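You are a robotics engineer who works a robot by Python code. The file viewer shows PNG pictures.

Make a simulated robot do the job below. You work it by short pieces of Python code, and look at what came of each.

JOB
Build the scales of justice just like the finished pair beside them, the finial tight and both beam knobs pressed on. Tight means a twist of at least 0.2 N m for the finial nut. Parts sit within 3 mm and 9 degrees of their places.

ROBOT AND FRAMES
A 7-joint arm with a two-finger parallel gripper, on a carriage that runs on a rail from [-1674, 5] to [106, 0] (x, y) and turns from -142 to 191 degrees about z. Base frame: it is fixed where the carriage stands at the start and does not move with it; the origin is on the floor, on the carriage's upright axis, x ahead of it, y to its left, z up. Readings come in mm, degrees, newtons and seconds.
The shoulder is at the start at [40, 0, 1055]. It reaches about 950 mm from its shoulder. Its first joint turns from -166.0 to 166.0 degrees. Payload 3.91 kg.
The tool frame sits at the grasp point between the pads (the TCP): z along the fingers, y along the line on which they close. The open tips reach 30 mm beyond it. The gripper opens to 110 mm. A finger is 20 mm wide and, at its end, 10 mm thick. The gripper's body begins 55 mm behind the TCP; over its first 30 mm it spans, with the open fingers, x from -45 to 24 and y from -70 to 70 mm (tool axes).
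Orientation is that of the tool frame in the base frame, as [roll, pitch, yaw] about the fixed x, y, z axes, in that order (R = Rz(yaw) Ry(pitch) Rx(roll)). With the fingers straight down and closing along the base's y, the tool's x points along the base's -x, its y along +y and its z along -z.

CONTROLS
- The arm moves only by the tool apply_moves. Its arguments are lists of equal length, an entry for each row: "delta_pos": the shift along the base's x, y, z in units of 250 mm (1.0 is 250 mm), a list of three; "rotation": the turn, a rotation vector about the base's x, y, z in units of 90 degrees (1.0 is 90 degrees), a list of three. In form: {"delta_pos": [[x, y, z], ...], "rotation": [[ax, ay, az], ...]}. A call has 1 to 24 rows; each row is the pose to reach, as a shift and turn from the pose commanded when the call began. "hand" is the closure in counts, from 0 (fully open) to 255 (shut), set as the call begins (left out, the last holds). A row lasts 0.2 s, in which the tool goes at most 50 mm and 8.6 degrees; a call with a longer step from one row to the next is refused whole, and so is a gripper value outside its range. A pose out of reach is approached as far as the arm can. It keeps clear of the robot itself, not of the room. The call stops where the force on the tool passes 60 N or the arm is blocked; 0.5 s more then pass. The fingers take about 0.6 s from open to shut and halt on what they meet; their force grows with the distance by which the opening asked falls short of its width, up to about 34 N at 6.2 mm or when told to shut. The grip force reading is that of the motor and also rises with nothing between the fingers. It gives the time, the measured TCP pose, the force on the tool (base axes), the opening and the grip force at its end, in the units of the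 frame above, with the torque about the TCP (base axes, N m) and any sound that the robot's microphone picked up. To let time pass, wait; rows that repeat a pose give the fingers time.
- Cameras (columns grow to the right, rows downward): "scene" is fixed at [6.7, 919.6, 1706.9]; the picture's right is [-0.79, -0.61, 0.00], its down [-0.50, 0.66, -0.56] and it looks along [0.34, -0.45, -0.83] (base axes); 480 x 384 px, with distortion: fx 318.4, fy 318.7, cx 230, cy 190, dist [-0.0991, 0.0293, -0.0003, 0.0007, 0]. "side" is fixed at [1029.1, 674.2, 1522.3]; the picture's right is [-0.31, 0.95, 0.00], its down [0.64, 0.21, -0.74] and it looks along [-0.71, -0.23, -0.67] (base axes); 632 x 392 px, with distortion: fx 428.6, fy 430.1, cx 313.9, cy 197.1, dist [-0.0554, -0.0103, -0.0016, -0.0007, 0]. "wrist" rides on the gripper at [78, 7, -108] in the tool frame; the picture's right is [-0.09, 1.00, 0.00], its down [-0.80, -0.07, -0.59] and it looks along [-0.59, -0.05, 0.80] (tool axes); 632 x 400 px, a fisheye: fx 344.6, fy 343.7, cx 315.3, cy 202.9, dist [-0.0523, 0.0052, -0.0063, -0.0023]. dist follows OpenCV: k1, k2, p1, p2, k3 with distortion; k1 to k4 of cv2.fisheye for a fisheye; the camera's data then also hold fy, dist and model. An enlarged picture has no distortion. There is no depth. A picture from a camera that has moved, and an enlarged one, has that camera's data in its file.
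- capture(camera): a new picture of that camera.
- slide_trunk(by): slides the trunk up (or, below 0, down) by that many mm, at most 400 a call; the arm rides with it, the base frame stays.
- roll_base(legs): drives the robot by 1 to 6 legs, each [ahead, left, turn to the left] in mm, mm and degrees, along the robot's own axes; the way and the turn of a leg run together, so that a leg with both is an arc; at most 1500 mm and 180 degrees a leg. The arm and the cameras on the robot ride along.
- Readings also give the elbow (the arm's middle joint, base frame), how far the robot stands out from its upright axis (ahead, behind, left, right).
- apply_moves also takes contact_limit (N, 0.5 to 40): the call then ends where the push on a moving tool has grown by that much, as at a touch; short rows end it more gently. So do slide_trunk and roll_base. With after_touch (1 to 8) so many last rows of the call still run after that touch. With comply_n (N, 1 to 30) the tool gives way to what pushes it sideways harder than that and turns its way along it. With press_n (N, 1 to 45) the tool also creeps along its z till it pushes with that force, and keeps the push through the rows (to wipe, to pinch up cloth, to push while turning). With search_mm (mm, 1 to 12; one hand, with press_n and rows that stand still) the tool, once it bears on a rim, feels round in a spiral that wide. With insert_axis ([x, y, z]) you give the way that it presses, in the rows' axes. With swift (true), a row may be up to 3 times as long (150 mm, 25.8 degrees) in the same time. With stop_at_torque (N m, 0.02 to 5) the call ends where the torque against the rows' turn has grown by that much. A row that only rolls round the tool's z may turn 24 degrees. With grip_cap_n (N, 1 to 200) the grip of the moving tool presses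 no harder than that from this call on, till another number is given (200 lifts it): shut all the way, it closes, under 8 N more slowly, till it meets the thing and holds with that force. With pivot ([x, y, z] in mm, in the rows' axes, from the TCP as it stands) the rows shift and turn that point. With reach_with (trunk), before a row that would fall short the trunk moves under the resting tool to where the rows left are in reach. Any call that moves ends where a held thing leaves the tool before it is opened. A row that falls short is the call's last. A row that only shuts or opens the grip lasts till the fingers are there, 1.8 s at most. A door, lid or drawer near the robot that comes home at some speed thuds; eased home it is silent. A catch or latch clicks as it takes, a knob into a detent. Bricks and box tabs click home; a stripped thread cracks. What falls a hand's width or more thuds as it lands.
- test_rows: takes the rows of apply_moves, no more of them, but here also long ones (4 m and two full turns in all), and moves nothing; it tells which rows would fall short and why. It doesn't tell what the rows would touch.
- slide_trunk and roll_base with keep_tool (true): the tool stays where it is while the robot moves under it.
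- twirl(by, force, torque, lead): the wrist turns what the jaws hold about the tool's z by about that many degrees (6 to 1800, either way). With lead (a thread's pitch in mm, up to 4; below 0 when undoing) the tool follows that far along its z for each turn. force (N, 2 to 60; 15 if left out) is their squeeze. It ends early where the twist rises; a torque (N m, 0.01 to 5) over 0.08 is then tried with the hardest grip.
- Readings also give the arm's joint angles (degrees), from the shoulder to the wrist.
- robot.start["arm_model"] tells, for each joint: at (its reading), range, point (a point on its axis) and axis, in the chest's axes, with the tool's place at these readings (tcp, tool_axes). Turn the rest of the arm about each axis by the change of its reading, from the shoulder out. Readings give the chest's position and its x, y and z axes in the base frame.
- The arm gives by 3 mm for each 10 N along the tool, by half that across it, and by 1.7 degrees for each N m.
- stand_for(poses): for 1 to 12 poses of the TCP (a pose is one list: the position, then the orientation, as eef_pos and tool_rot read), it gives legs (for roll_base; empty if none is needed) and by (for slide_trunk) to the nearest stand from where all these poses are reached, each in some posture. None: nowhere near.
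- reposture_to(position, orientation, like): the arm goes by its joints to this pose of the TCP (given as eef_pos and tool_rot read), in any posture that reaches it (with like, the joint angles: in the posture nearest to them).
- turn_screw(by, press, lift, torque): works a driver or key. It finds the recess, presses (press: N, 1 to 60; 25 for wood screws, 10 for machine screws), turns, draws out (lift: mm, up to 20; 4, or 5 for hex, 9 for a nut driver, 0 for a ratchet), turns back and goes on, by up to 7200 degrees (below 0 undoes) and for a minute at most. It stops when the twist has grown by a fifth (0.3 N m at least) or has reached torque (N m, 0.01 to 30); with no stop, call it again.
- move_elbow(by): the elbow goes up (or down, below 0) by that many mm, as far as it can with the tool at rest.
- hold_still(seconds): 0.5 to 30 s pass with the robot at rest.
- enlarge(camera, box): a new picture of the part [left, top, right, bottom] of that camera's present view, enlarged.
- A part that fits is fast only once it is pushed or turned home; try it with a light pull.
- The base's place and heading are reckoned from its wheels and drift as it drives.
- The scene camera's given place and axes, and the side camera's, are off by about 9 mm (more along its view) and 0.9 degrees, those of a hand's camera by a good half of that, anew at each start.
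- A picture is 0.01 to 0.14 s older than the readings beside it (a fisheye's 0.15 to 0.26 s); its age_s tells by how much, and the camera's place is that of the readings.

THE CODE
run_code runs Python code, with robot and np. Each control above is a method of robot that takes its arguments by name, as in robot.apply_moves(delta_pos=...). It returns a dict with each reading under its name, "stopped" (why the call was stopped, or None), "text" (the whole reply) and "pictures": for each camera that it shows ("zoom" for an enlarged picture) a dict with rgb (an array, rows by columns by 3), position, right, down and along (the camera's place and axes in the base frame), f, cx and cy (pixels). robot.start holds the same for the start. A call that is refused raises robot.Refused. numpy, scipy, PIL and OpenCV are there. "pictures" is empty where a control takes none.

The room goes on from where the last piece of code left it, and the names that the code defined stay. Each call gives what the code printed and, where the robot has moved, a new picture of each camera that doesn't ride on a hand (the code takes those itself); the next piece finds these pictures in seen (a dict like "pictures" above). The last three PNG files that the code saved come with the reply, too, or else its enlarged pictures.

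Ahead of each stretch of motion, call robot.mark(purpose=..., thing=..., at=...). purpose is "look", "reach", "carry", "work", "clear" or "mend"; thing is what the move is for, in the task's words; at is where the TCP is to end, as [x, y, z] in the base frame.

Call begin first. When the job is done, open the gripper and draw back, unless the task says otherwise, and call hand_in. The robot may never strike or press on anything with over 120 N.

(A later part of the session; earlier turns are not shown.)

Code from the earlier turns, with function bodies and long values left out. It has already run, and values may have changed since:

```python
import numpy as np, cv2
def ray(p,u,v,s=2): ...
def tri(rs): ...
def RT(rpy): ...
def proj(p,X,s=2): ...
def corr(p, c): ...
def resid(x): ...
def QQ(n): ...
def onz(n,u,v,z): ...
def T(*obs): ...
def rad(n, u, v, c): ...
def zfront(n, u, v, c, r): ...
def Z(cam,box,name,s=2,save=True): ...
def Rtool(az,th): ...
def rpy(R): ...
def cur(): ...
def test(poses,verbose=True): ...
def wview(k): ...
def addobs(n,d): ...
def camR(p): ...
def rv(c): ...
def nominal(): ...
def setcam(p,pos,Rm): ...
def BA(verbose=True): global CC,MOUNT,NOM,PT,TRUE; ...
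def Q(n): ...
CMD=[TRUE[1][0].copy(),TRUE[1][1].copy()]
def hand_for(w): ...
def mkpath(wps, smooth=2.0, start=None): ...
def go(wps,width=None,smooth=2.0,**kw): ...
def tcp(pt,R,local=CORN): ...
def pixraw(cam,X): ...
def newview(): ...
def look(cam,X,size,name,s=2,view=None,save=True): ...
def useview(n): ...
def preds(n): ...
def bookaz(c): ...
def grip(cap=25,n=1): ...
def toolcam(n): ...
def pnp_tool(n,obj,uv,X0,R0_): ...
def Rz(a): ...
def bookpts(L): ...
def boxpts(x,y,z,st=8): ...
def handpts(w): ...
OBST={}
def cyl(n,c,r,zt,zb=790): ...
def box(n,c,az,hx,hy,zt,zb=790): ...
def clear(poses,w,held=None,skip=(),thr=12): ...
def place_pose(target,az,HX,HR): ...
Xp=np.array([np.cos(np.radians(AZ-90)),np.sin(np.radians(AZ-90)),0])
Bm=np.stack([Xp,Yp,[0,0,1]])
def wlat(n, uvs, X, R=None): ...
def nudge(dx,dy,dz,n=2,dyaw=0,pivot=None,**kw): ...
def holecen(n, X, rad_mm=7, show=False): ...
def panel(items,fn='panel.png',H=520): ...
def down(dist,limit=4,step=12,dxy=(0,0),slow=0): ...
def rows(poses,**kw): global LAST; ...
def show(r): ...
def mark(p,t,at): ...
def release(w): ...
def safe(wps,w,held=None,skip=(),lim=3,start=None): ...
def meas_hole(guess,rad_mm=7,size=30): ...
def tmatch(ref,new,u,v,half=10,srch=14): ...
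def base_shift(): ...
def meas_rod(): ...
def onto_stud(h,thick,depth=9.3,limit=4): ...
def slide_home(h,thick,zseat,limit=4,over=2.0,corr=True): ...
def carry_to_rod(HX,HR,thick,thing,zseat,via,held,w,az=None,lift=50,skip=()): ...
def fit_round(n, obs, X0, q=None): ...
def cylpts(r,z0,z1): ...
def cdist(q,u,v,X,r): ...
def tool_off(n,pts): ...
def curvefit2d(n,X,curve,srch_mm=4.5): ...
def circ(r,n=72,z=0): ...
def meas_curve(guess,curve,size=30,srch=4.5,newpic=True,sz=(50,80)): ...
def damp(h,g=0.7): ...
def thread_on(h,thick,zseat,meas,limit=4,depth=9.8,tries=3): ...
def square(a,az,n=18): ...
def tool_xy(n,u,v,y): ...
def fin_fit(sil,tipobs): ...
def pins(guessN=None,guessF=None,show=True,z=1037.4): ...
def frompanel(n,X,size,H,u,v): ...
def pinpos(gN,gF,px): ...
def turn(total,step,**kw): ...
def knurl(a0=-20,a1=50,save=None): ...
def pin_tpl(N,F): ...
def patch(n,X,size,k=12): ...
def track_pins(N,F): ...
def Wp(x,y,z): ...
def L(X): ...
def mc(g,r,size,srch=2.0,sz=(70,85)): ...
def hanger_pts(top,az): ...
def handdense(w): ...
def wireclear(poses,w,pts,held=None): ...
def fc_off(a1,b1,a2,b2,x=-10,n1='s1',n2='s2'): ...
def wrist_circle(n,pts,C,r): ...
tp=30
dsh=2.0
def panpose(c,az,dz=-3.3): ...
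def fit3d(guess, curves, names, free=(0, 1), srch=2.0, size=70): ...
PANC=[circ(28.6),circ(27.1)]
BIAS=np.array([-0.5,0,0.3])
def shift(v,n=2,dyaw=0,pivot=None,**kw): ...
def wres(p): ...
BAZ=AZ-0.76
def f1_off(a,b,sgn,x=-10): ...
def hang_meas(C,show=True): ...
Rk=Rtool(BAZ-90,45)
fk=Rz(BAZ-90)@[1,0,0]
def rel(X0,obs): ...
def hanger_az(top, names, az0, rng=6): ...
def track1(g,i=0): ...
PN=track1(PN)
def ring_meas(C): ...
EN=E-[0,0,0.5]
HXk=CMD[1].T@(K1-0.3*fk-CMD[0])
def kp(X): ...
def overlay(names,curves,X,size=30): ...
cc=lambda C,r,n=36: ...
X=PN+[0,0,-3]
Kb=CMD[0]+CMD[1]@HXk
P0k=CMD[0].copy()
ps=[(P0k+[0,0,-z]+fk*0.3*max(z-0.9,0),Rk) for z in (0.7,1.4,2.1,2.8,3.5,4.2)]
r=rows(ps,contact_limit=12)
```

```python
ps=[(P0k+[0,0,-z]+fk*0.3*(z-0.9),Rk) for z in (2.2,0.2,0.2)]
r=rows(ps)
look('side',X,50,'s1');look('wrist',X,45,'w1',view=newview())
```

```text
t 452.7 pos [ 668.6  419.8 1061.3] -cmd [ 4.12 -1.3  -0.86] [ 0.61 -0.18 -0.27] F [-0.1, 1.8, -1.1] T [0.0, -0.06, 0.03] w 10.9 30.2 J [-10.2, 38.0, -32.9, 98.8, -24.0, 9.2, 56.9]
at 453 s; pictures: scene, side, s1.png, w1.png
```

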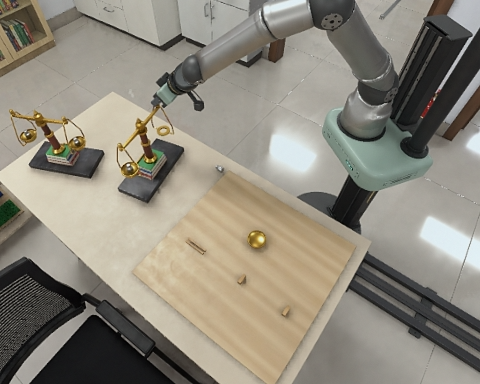

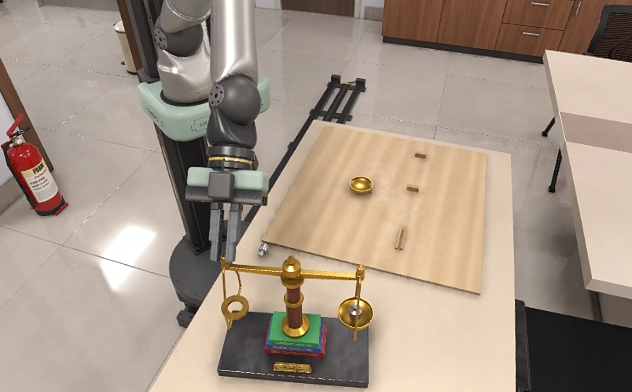

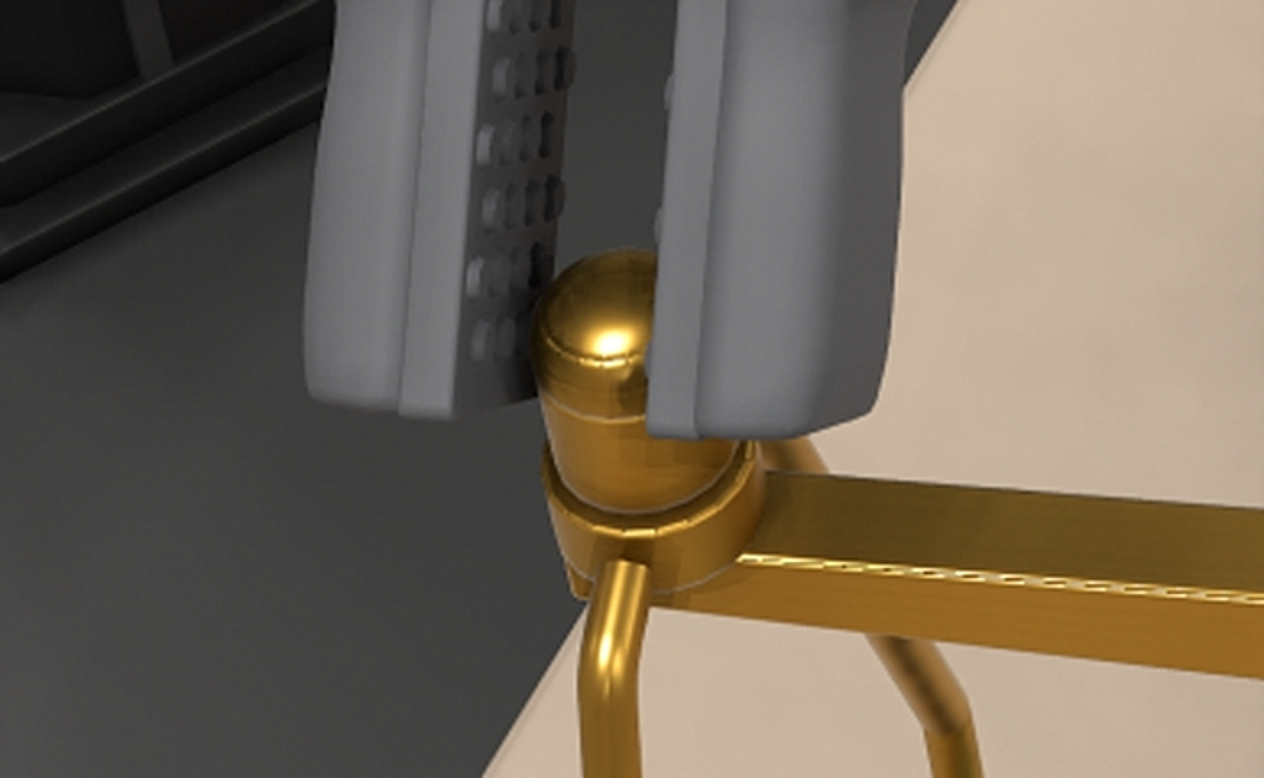

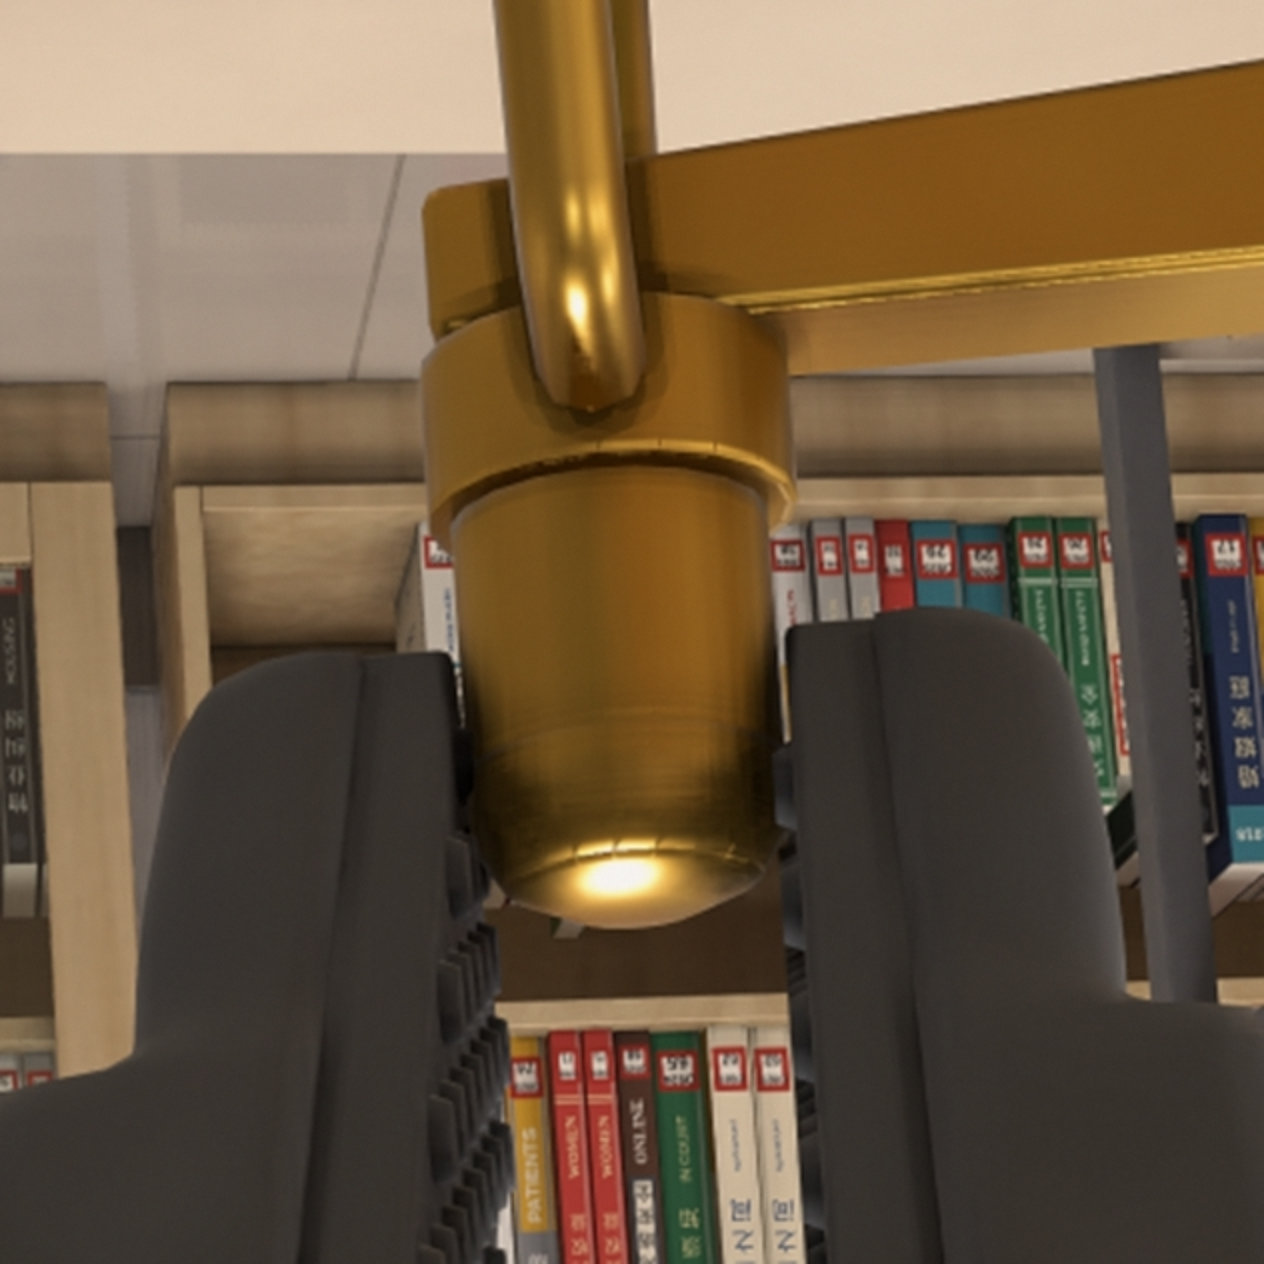

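```python
print({k:(v[0],np.round(v[1],1),v[2],v[3],v[4]) for k,v in OBST.items()})
g=np.array([203,534,826.5])
look('side',g,90,'hs',save=False);look('scene',g,100,'hc',save=False)
PAN1=fit3d(g,PANC,['hs','hc'],free=(0,1,2),srch=3.0,size=80);print(PAN1,[ (np.linalg.norm(c[0,:2]),c[0,2]) for c in PANC])
print(knurl())
```

```text
{'rod': ('c', array([658.3, 521.6]), 5, 790, 1036), 'base': ('b', array([658.9, 521.6]), (np.float64(102.69601674500362), 128, 60), 790, 824), 'pan1': ('c', array([203.3, 533.7]), 29, 790, 827), 'w2': ('b', array([470.7, 377.6]), (0, 15, 10), 790, 821), 'model': ('b', array([961. , 691.7]), (25, 130, 60), 790, 1062), 'books': ('b', array([658.9, 521.6]), (np.float64(102.69601674500362), 52, 28), 790, 871), 'stack': ('c', array([658.3, 521.7]), 24, 790, 887), 'stack2': ('c', array([658.3, 521.7]), 13, 790, 948), 'stack3': ('c', array([658.3, 521.7]), 16, 790, 957), 'stack4': ('c', array([658.3, 521.7]), 11, 790, 999), 'stack5': ('c', array([658.3, 521.7]), 18, 790, 1012), 'blocks': ('b', array([ 94., 660.]), (0, 80, 15), 790, 824), 'beam': ('b', array([658.3, 521.7]), (np.float64(101.93601674500361), 106, 4), 1012, 1024), 'pinN': ('c', array([678.5, 424.4]), 3, 1020, 1039), 'pinF': ('c', array([637.6, 618.8]), 3, 1020, 1039), 'finial': ('c', array([658.3, 521.7]), 13, 1020, 1060), 'slot': ('b', array([711.2, 533.3]), (np.float64(102.69601674500362), 32, 5), 790, 828.6), 'holder': ('b', array([342.4, 658.4]), (0, 35, 9), 790, 815), 'nameplate': ('b', array([711.2, 533.3]), (np.float64(102.69601674500362), 29, 2), 790, 842.2), 'board': ('b', array([192., 600.]), (0, 247, 238), 790, 809.2), 'hF': ('b', array([637.3, 619. ]), (np.float64(11.936016745003613), 43, 8), 910, 1030), 'panF': ('c', array([637.3, 619. ]), 29, 910, 950), 'knobF': ('c', array([637.7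, 618.9]), 6, 1028, 1045), 'hN': ('b', array([679.2, 424.6]), (np.float64(11.936016745003613), 43, 8), 910, 1030), 'ringN': ('c', array([679.2, 424.6]), 23, 910, 918)}
[203.71 533.74 826.68] [(np.float64(28.6), np.float64(0.0)), (np.float64(27.1), np.float64(0.0))]
(np.float64(6.4), np.float64(1.2))
at 453 s; pictures: panel.png
```

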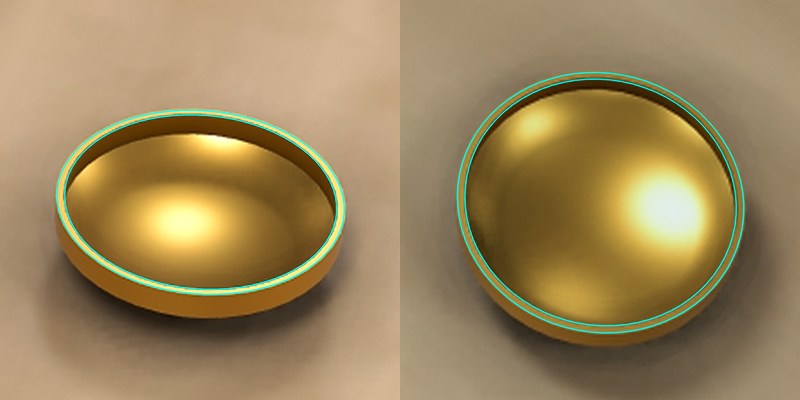

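```python
print(tp,dsh)
OBST['knobN']=('c',PN[:2].copy(),6,1028,1045)
Pp,Rp=panpose(PAN1,BAZ)
Pa=CMD[0].copy()
wps1=[(Pa+[0,0,22]-6*Xp,Rk,14),(Pa+[0,0,35]-70*Xp,Rk,40),(Pp+[60,-30,110],Rp,45,8),(Pp+[0,0,45],Rp,35),(Pp+[0,0,18],Rp,15)]
ps=mkpath(wps1);print(len(ps));clear(ps[:3],20,thr=15);clear(ps[3:],70,thr=25)
HXp=Rp.T@(PAN1-Pp)
PANT=np.r_[EN[:2],929.6]
pp=lambda X:tcp(X,Rp,HXp)
By=np.array([np.cos(np.radians(BAZ)),np.sin(np.radians(BAZ)),0])
wps2=[(Pp+[0,0,50],Rp,25),(pp(PANT-110*By-120*Xp+[0,0,14]),Rp,45),(pp(PANT-75*By+[0,0,11]),Rp,30),(pp(PANT-30*By+[0,0,10]),Rp,20),(pp(PANT+[0,0,8]),Rp,10),(pp(PANT),Rp,3)]
ps2=mkpath(wps2,start=(Pp,Rp));print(len(ps2))
heldp=HXp+np.vstack([circ(28.6,48),circ(28.6,48,-5.5),circ(20,36,-10),circ(11,24,-17.3)])@Rp
clear(ps2,56,heldp,thr=15)
hp=hanger_pts(EN,BAZ-90)
wireclear(ps2,55.7,hp[:-60]);wireclear(ps2[-1:],61.5,hp[:-60]);wireclear(ps2[-1:],61.5,hp)
test(ps[2::3]+[(Pp,Rp)]+ps2[2::3]+ps2[-1:]);
```

```text
30 2.0
22
clearance {'beam': (13.2, 0, [10.0, 10.0, 30.0]), 'pinN': (6.7, 0, [10.0, 10.0, 30.0]), 'hN': (7.3, 0, [10.0, 10.0, 30.0]), 'knobN': (3.7, 0, [5.0, 10.0, 25.0])} of 3
clearance {'pan1': (11.1, 18, [5.0, 35.0, 30.0]), 'board': (22.2, 18, [10.0, 35.0, 30.0])} of 19
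27
clearance {'pan1': (-11.4, 0, [-14.0, -2.0, 49.0]), 'beam': (7.5, 26, [-45.0, 4.0, -55.0]), 'pinN': (11.7, 24, [-45.0, 4.0, -55.0]), 'board': (6.4, 0, [-14.0, -2.0, 49.0]), 'hN': (-8.0, 20, [-32.0, 19.0, 39.0]), 'ringN': (-3.0, 25, [-3.0, -11.0, 42.0]), 'knobN': (10.1, 23, [-45.0, 4.0, -55.0])} of 27
wire clearance (np.float64(1.5), 23, [-10.0, 38.0, 30.0], [640.0, 416.0, 933.0])
wire clearance (np.float64(0.0), 0, [-10.0, 41.0, 30.0], [640.0, 416.0, 927.0])
wire clearance (np.float64(0.0), 0, [-10.0, 41.0, 30.0], [640.0, 416.0, 927.0])
every row is in reach
at 453 s; pictures: scene, side
```

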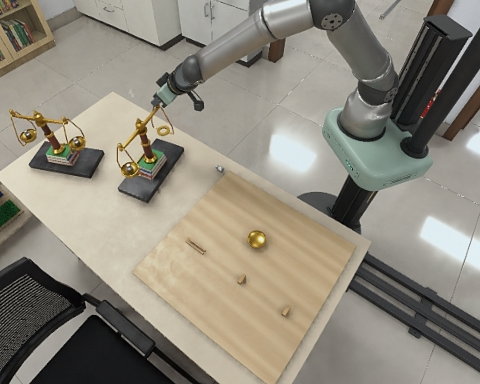

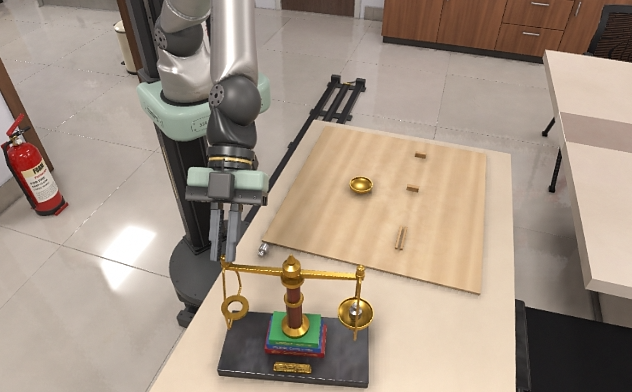

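```python
dsh=3.2
Pp,Rp=panpose(PAN1,BAZ)
robot.mark(purpose='clear',thing='beam knob',at=[float(x) for x in Pa+[0,0,22]])
r=release(24)
robot.mark(purpose='reach',thing='pan',at=[float(x) for x in Pp])
wps1=[(Pa+[0,0,22]-6*Xp,Rk,14),(Pa+[0,0,35]-70*Xp,Rk,40),(Pp+[60,-30,110],Rp,45,8),(Pp+[0,0,45],Rp,35),(Pp+[0,0,18],Rp,15)]
r=go(wps1,width=70)
X=PAN1+[0,0,8]
look('side',X,90,'s1');look('scene',X,110,'s2');look('wrist',X,110,'w1',view=newview())
for n in('s1','s2','w1'):
    print(n,'pan',proj(Q(n),PAN1)[0].round(0),'front corners',[proj(Q(n),CMD[0]+CMD[1]@[-10,s*36,30])[0].round(0) for s in(-1,1)],'corners',[proj(Q(n),CMD[0]+CMD[1]@[10,s*36,30])[0].round(0) for s in(-1,1)])
```

```text
t 453.3 pos [ 668.5  420.2 1063. ] -cmd [ 4.02 -0.9   0.84] [ 0.59 -0.08 -0.27] F [-0.2, -1.3, 0.6] T [-0.04, -0.01, -0.01] w 23.9 0.2 J [-10.1, 37.9, -32.8, 98.7, -24.0, 9.4, 56.9] 
   >> ['mean force: [-0.07, 0.18, -0.84]']
t 458.0 pos [212.4 506.6 861.9] -cmd [ 3.13 -0.86 -0.46] [ 0.01  0.44 -0.49] F [-0.2, -0.2, 0.5] T [-0.01, 0.01, -0.02] w 69.8 0.1 J [-28.0, 42.2, -10.7, 127.1, -49.7, -25.7, 27.8] 
s1 pan [633. 450.] front corners [array([607., 554.]), array([620., 157.])] corners [array([447., 612.]), array([468., 215.])]
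s2 pan [474. 410.] front corners [array([263., 254.]), array([720., 442.])] corners [array([306., 191.]), array([756., 374.])]
w1 pan [624. 591.] front corners [array([251., 735.]), array([1015.,  681.])] corners [array([205., 546.]), array([1028.,  484.])]
at 458 s; pictures: scene, side, s1.png, s2.png, w1.png
```

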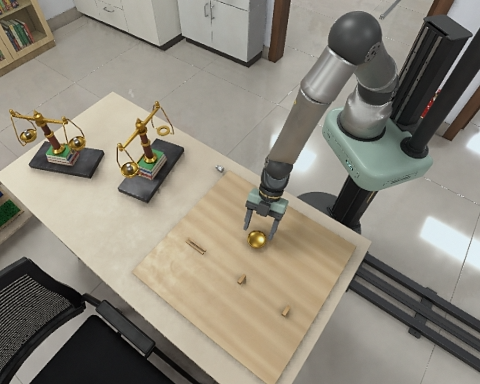

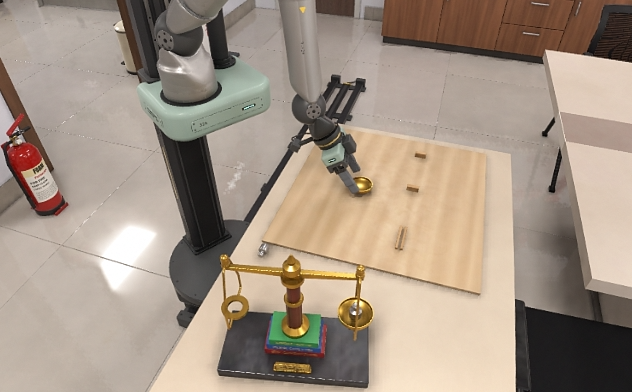

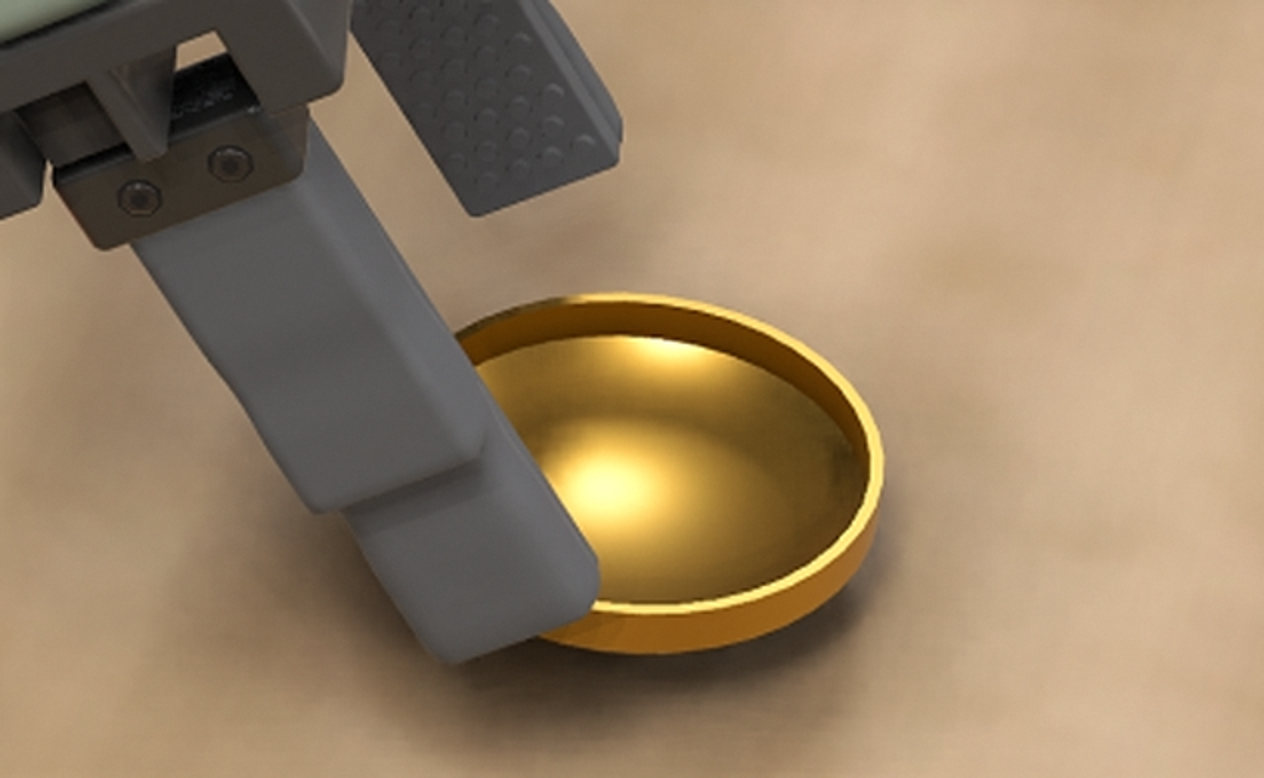

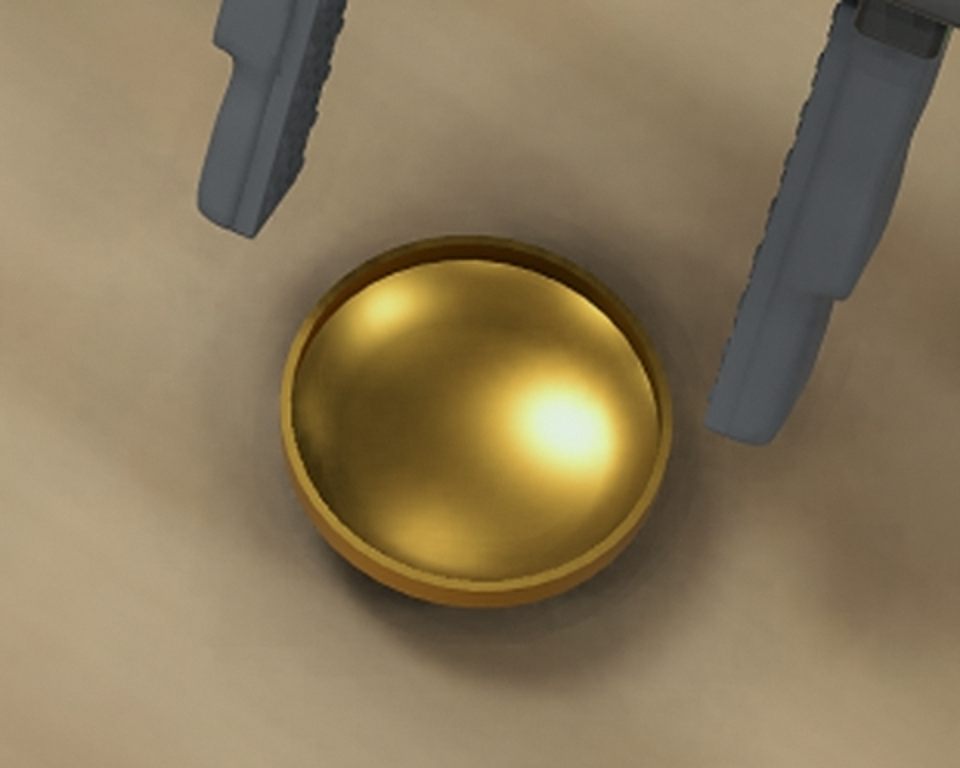

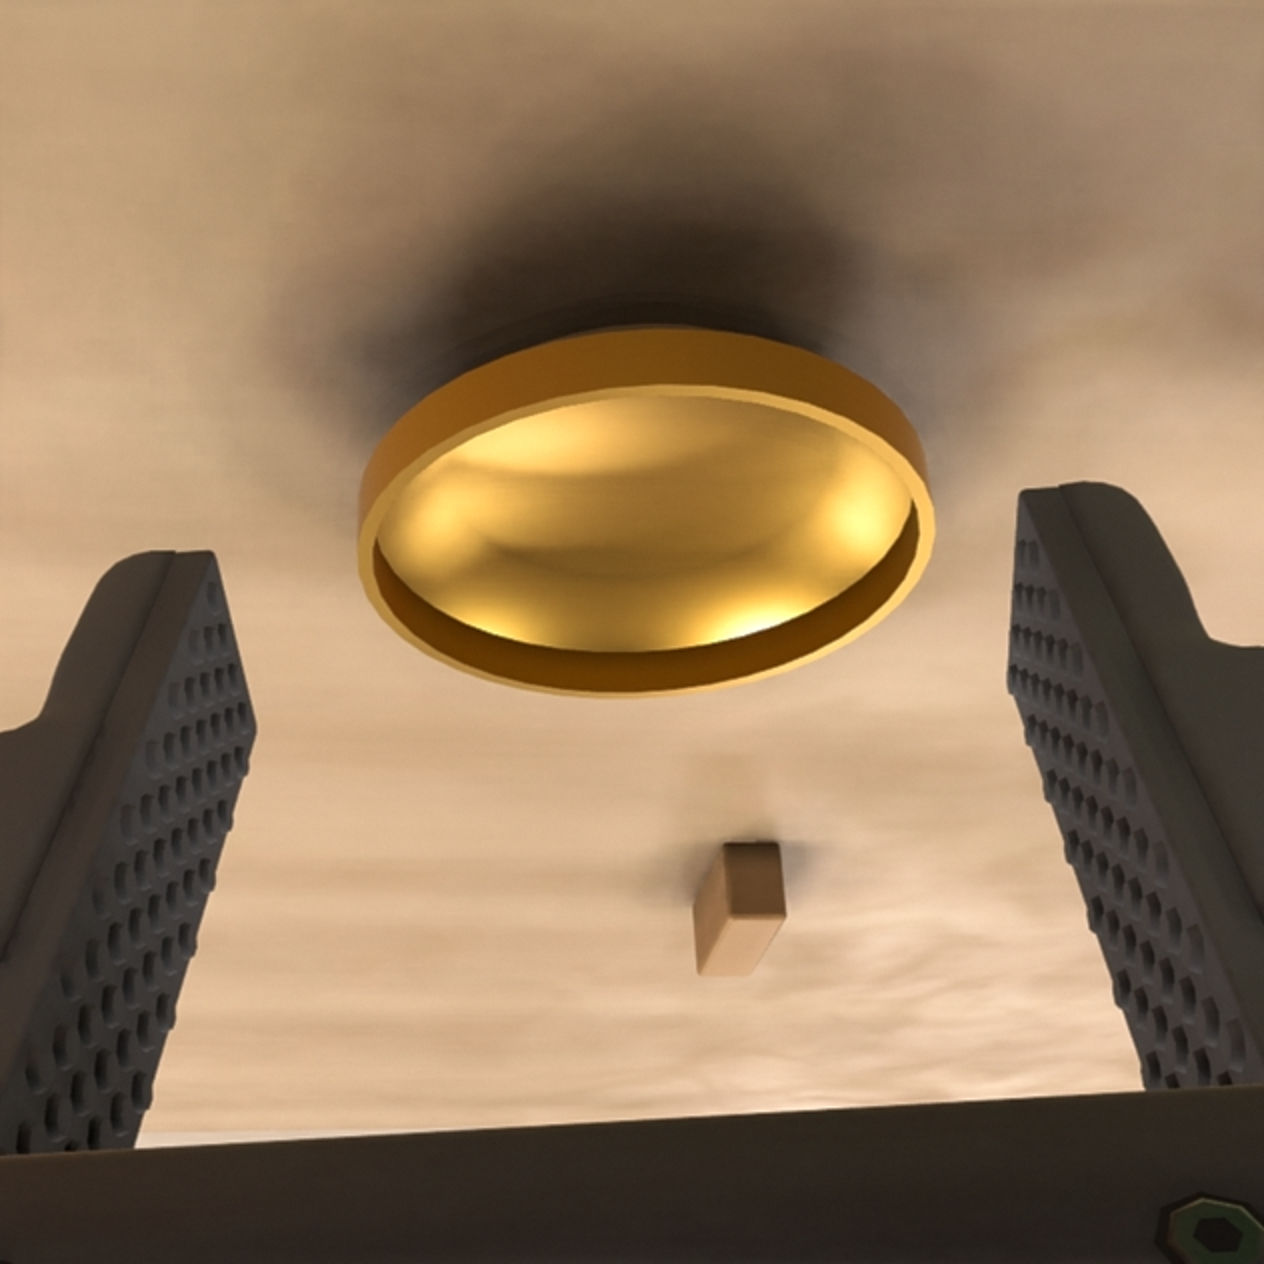

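```python
o=fc_off((597,559),(253,238),(618,163),(706,427))
X1,e1=T(('s1',597,559),('s2',253,238));X2,e2=T(('s1',618,163),('s2',706,427));print(X1,X2,'az',np.degrees(np.arctan2(*(X1-X2)[[1,0]]))+90,BAZ)
e,ring=ring_meas(EN);print(knurl())
look('side',PN-[0,0,5],50,'k1');look('scene',PN-[0,0,5],50,'k2')
```

```text
gap 71.6 [0.1, 0.1] [0.2, 0.2] true-CMD [ 2.54 -0.36  1.2 ] tool [ 0.16 -2.41 -1.48]
[242.   537.29 842.51] [171.82 523.22 842.65] az 101.33753332313277 101.93601674500361
ring [ -1.02 -99.42 916.96] eyelet [  -1.24  -99.34 1029.16] pin [  -1.68  -99.29 1038.1 ]
(np.float64(6.4), np.float64(1.1))
at 458 s; pictures: panel.png, k1.png, k2.png
```

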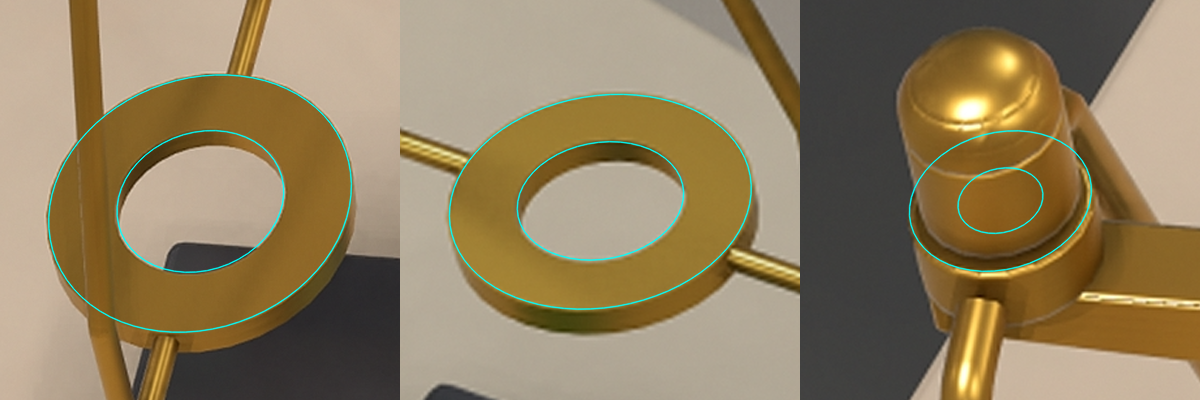

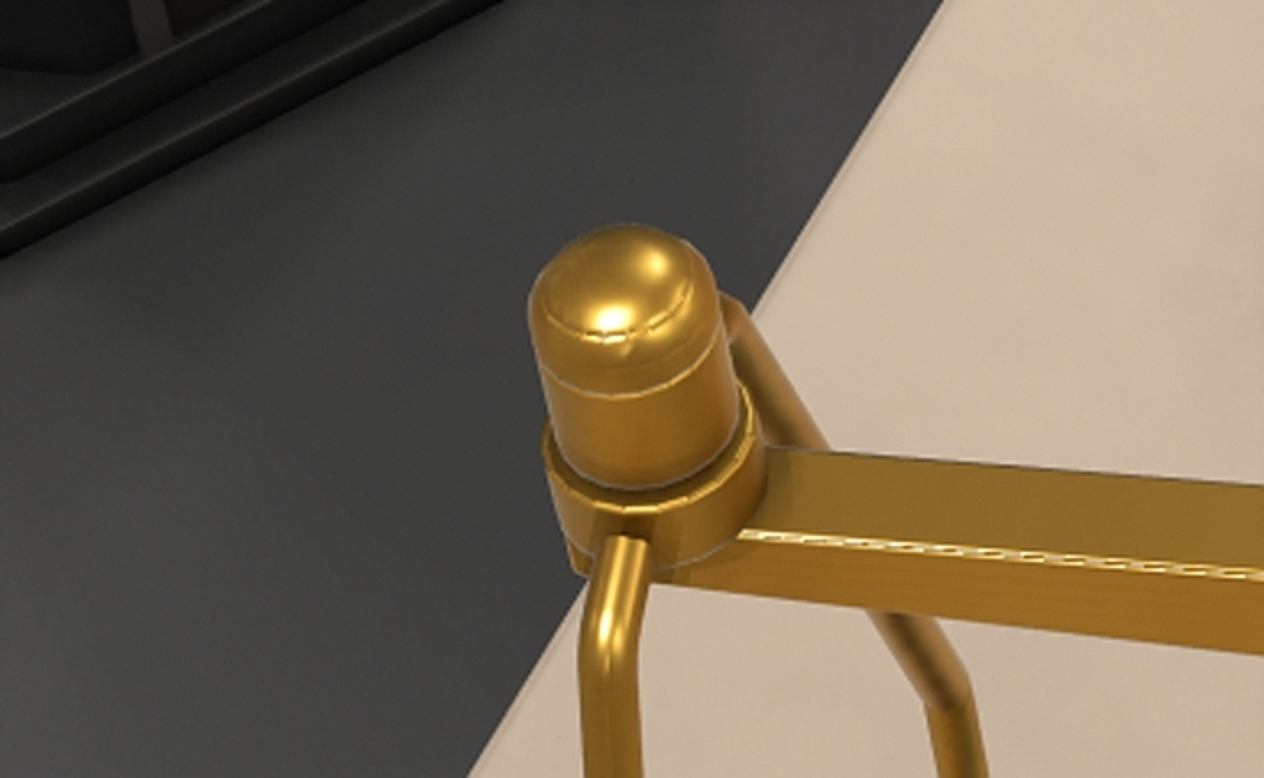

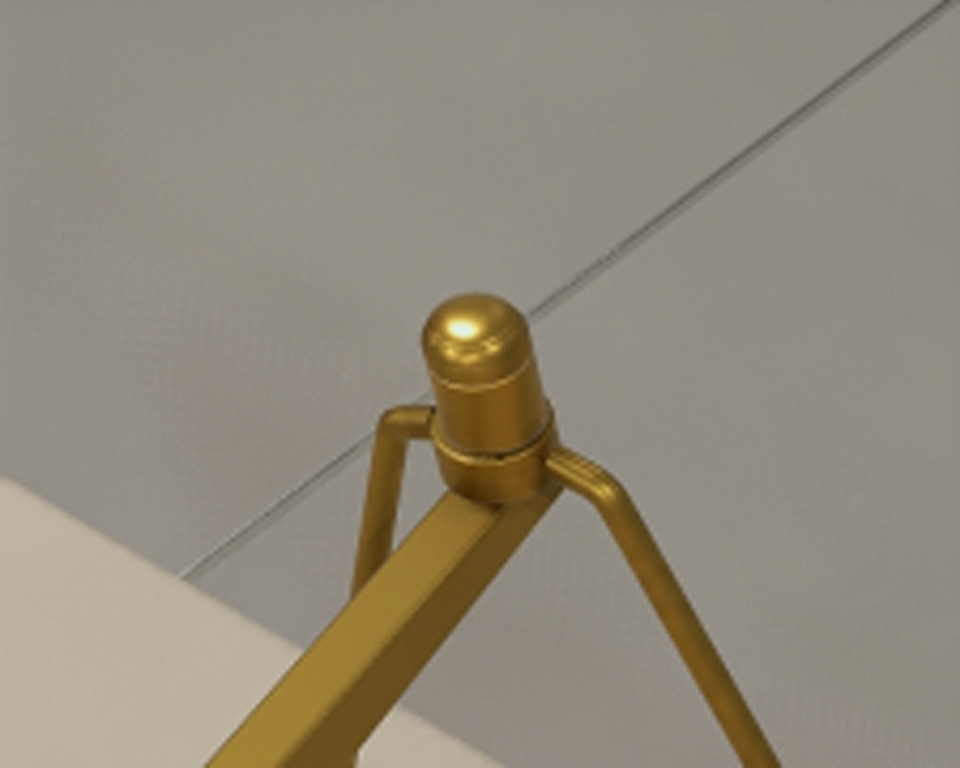

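```python
RINGN=ring.copy();EN=e.copy()
CMD[0]=CMD[0]+o+CMD[1]@BIAS
r=go([(Pp+[0,0,8],Rp,10),(Pp,Rp,6)],width=65,smooth=1.0)
X=PAN1
look('side',X,80,'s1');look('scene',X,100,'s2');look('wrist',X,100,'w1',view=newview())
for n in('s1','s2','w1'):
    print(n,'pan',proj(Q(n),PAN1)[0].round(0),'front corners',[proj(Q(n),CMD[0]+CMD[1]@[-10,s*33.3,30])[0].round(0) for s in(-1,1)],'corners',[proj(Q(n),CMD[0]+CMD[1]@[10,s*33.3,30])[0].round(0) for s in(-1,1)])
```

```text
t 459.1 pos [209.1 506.4 843.3] -cmd [-0.17 -1.06 -1.06] [ 0.01  0.44 -0.49] F [0.2, 0.4, -0.1] T [0.0, -0.01, 0.01] w 64.7 0.1 J [-29.2, 45.4, -11.6, 126.3, -46.5, -27.8, 25.5] 
s1 pan [633. 385.] front corners [array([593., 618.]), array([607., 206.])] corners [array([417., 680.]), array([439., 269.])]
s2 pan [484. 389.] front corners [array([260., 285.]), array([727., 477.])] corners [array([307., 214.]), array([767., 402.])]
w1 pan [627. 644.] front corners [array([239., 620.]), array([1016.,  565.])] corners [array([190., 412.]), array([1027.,  349.])]
at 459 s; pictures: scene, side, s1.png, s2.png, w1.png
```

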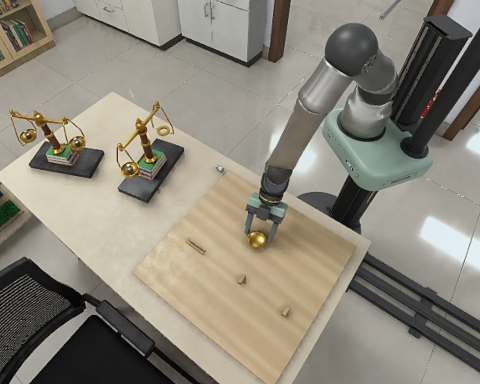

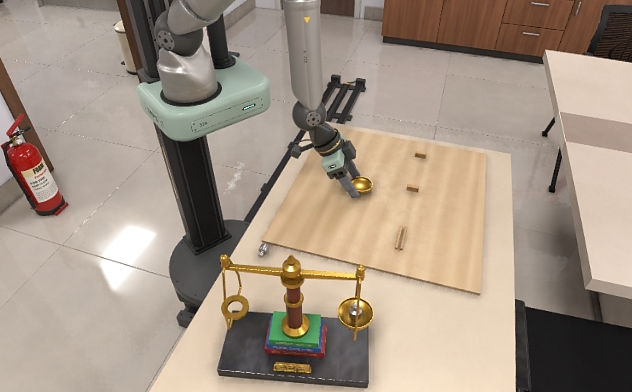

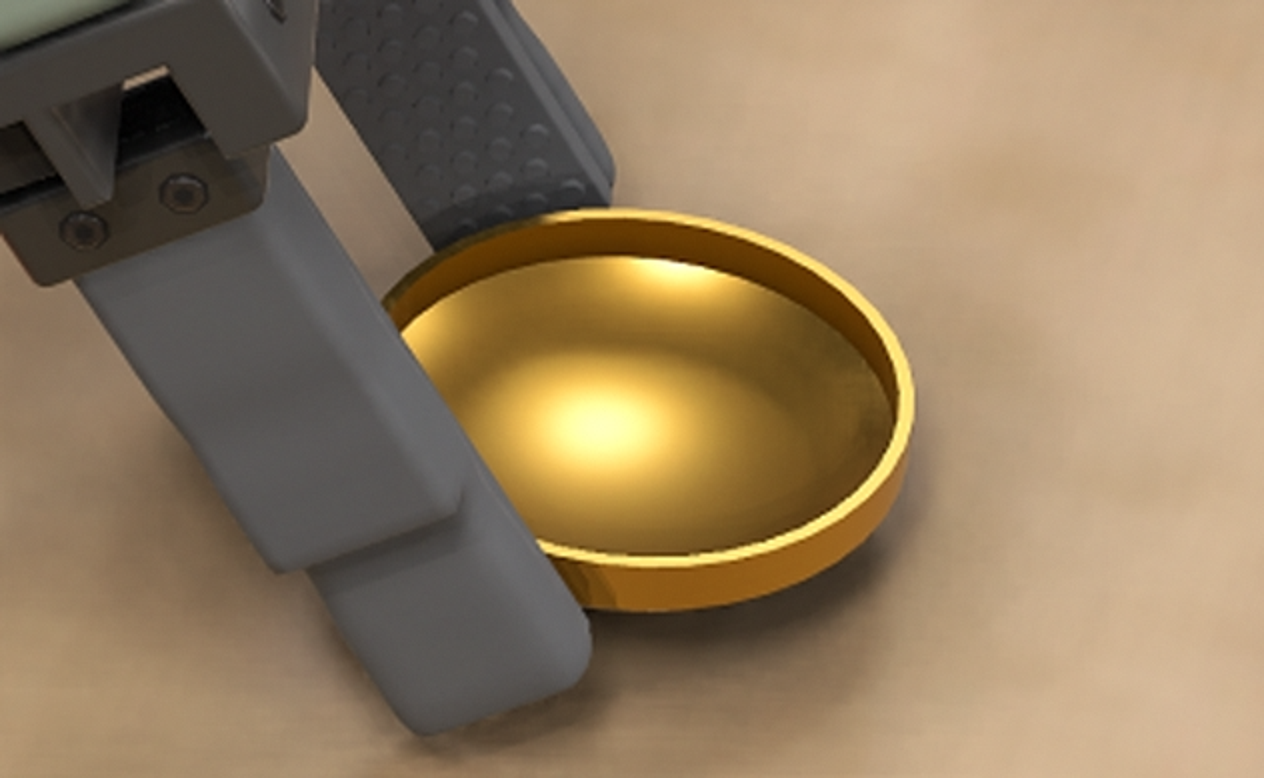

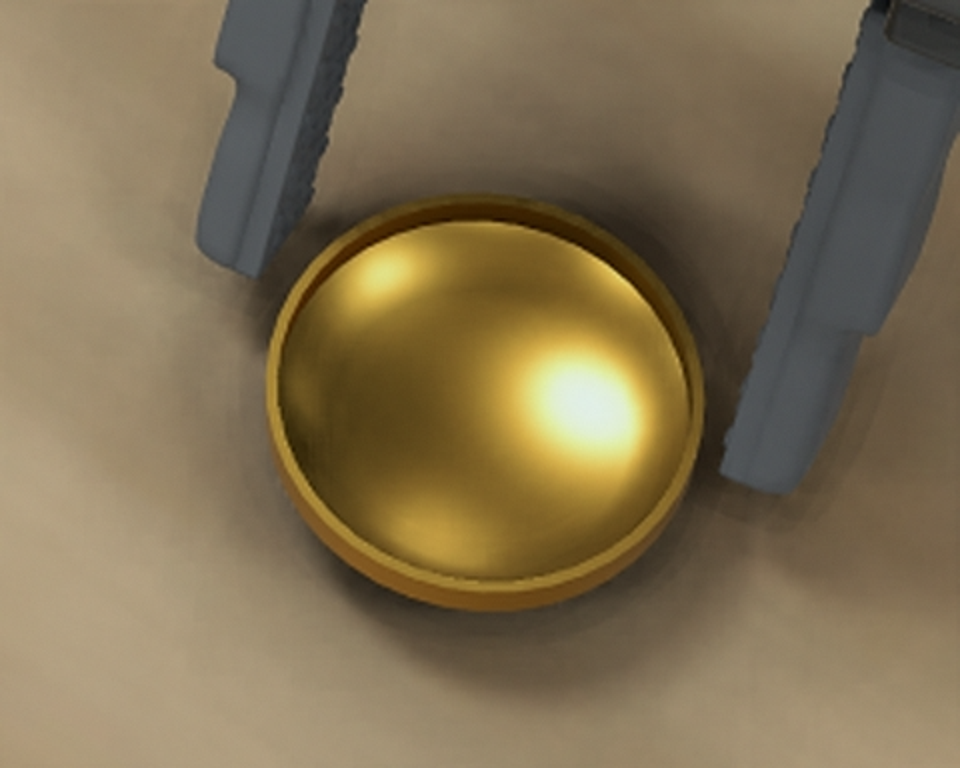

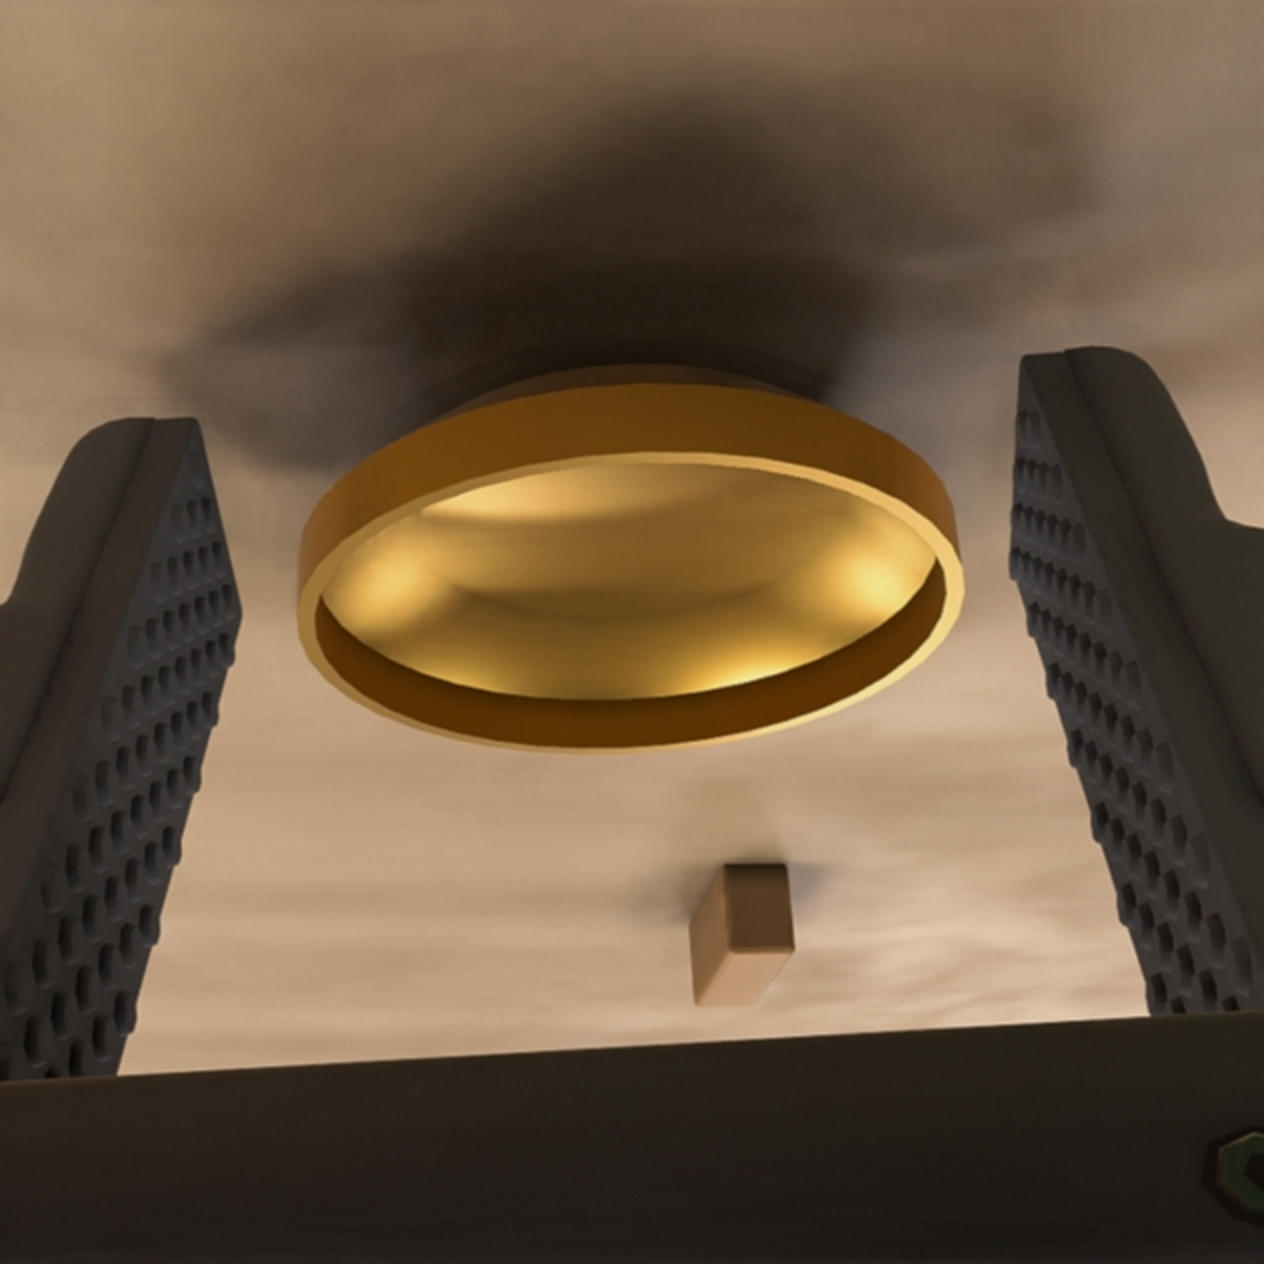

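```python
o=fc_off((590,621),(258,278),(610,207),(721,473))
for a,b in(((590,621),(258,278)),((610,207),(721,473))):
    Xc,_=T(('s1',*a),('s2',*b));print((Rz(BAZ-90).T@(Xc-PAN1)).round(2))
```

```text
gap 66.3 [0.2, 0.2] [0.1, 0.1] true-CMD [0.8  0.01 0.43] tool [-0.08 -0.79 -0.45]
[33.96 -3.7  -3.08]
[-32.38  -3.01  -2.65]
at 459 s; pictures: none, as the robot has not moved
```

```python
CMD[0]=CMD[0]+o
r=rows([(Pp+0.2*By,Rp)]*2,hand=255,grip_cap_n=24)
look('side',X,80,'s1');look('scene',X,100,'s2');look('wrist',X,100,'w1',view=newview())
g=fit3d(PAN1,PANC,['s1','s2'],free=(0,1,2),srch=1.6,size=80);print(g,g-PAN1)
```

```text
t 460.5 pos [209.5 505.3 844.1] -cmd [ 0.28 -2.36 -0.26] [ 0.03  0.36 -0.54] F [-0.7, -0.3, -0.5] T [-0.01, -0.02, 0.01] w 51.5 18.6 J [-29.4, 45.4, -11.7, 126.5, -46.1, -27.9, 25.3] 
[201.36 538.34 824.72] [-2.35  4.6  -1.96]
at 461 s; pictures: scene, side, s2.png, w1.png, panel.png
```

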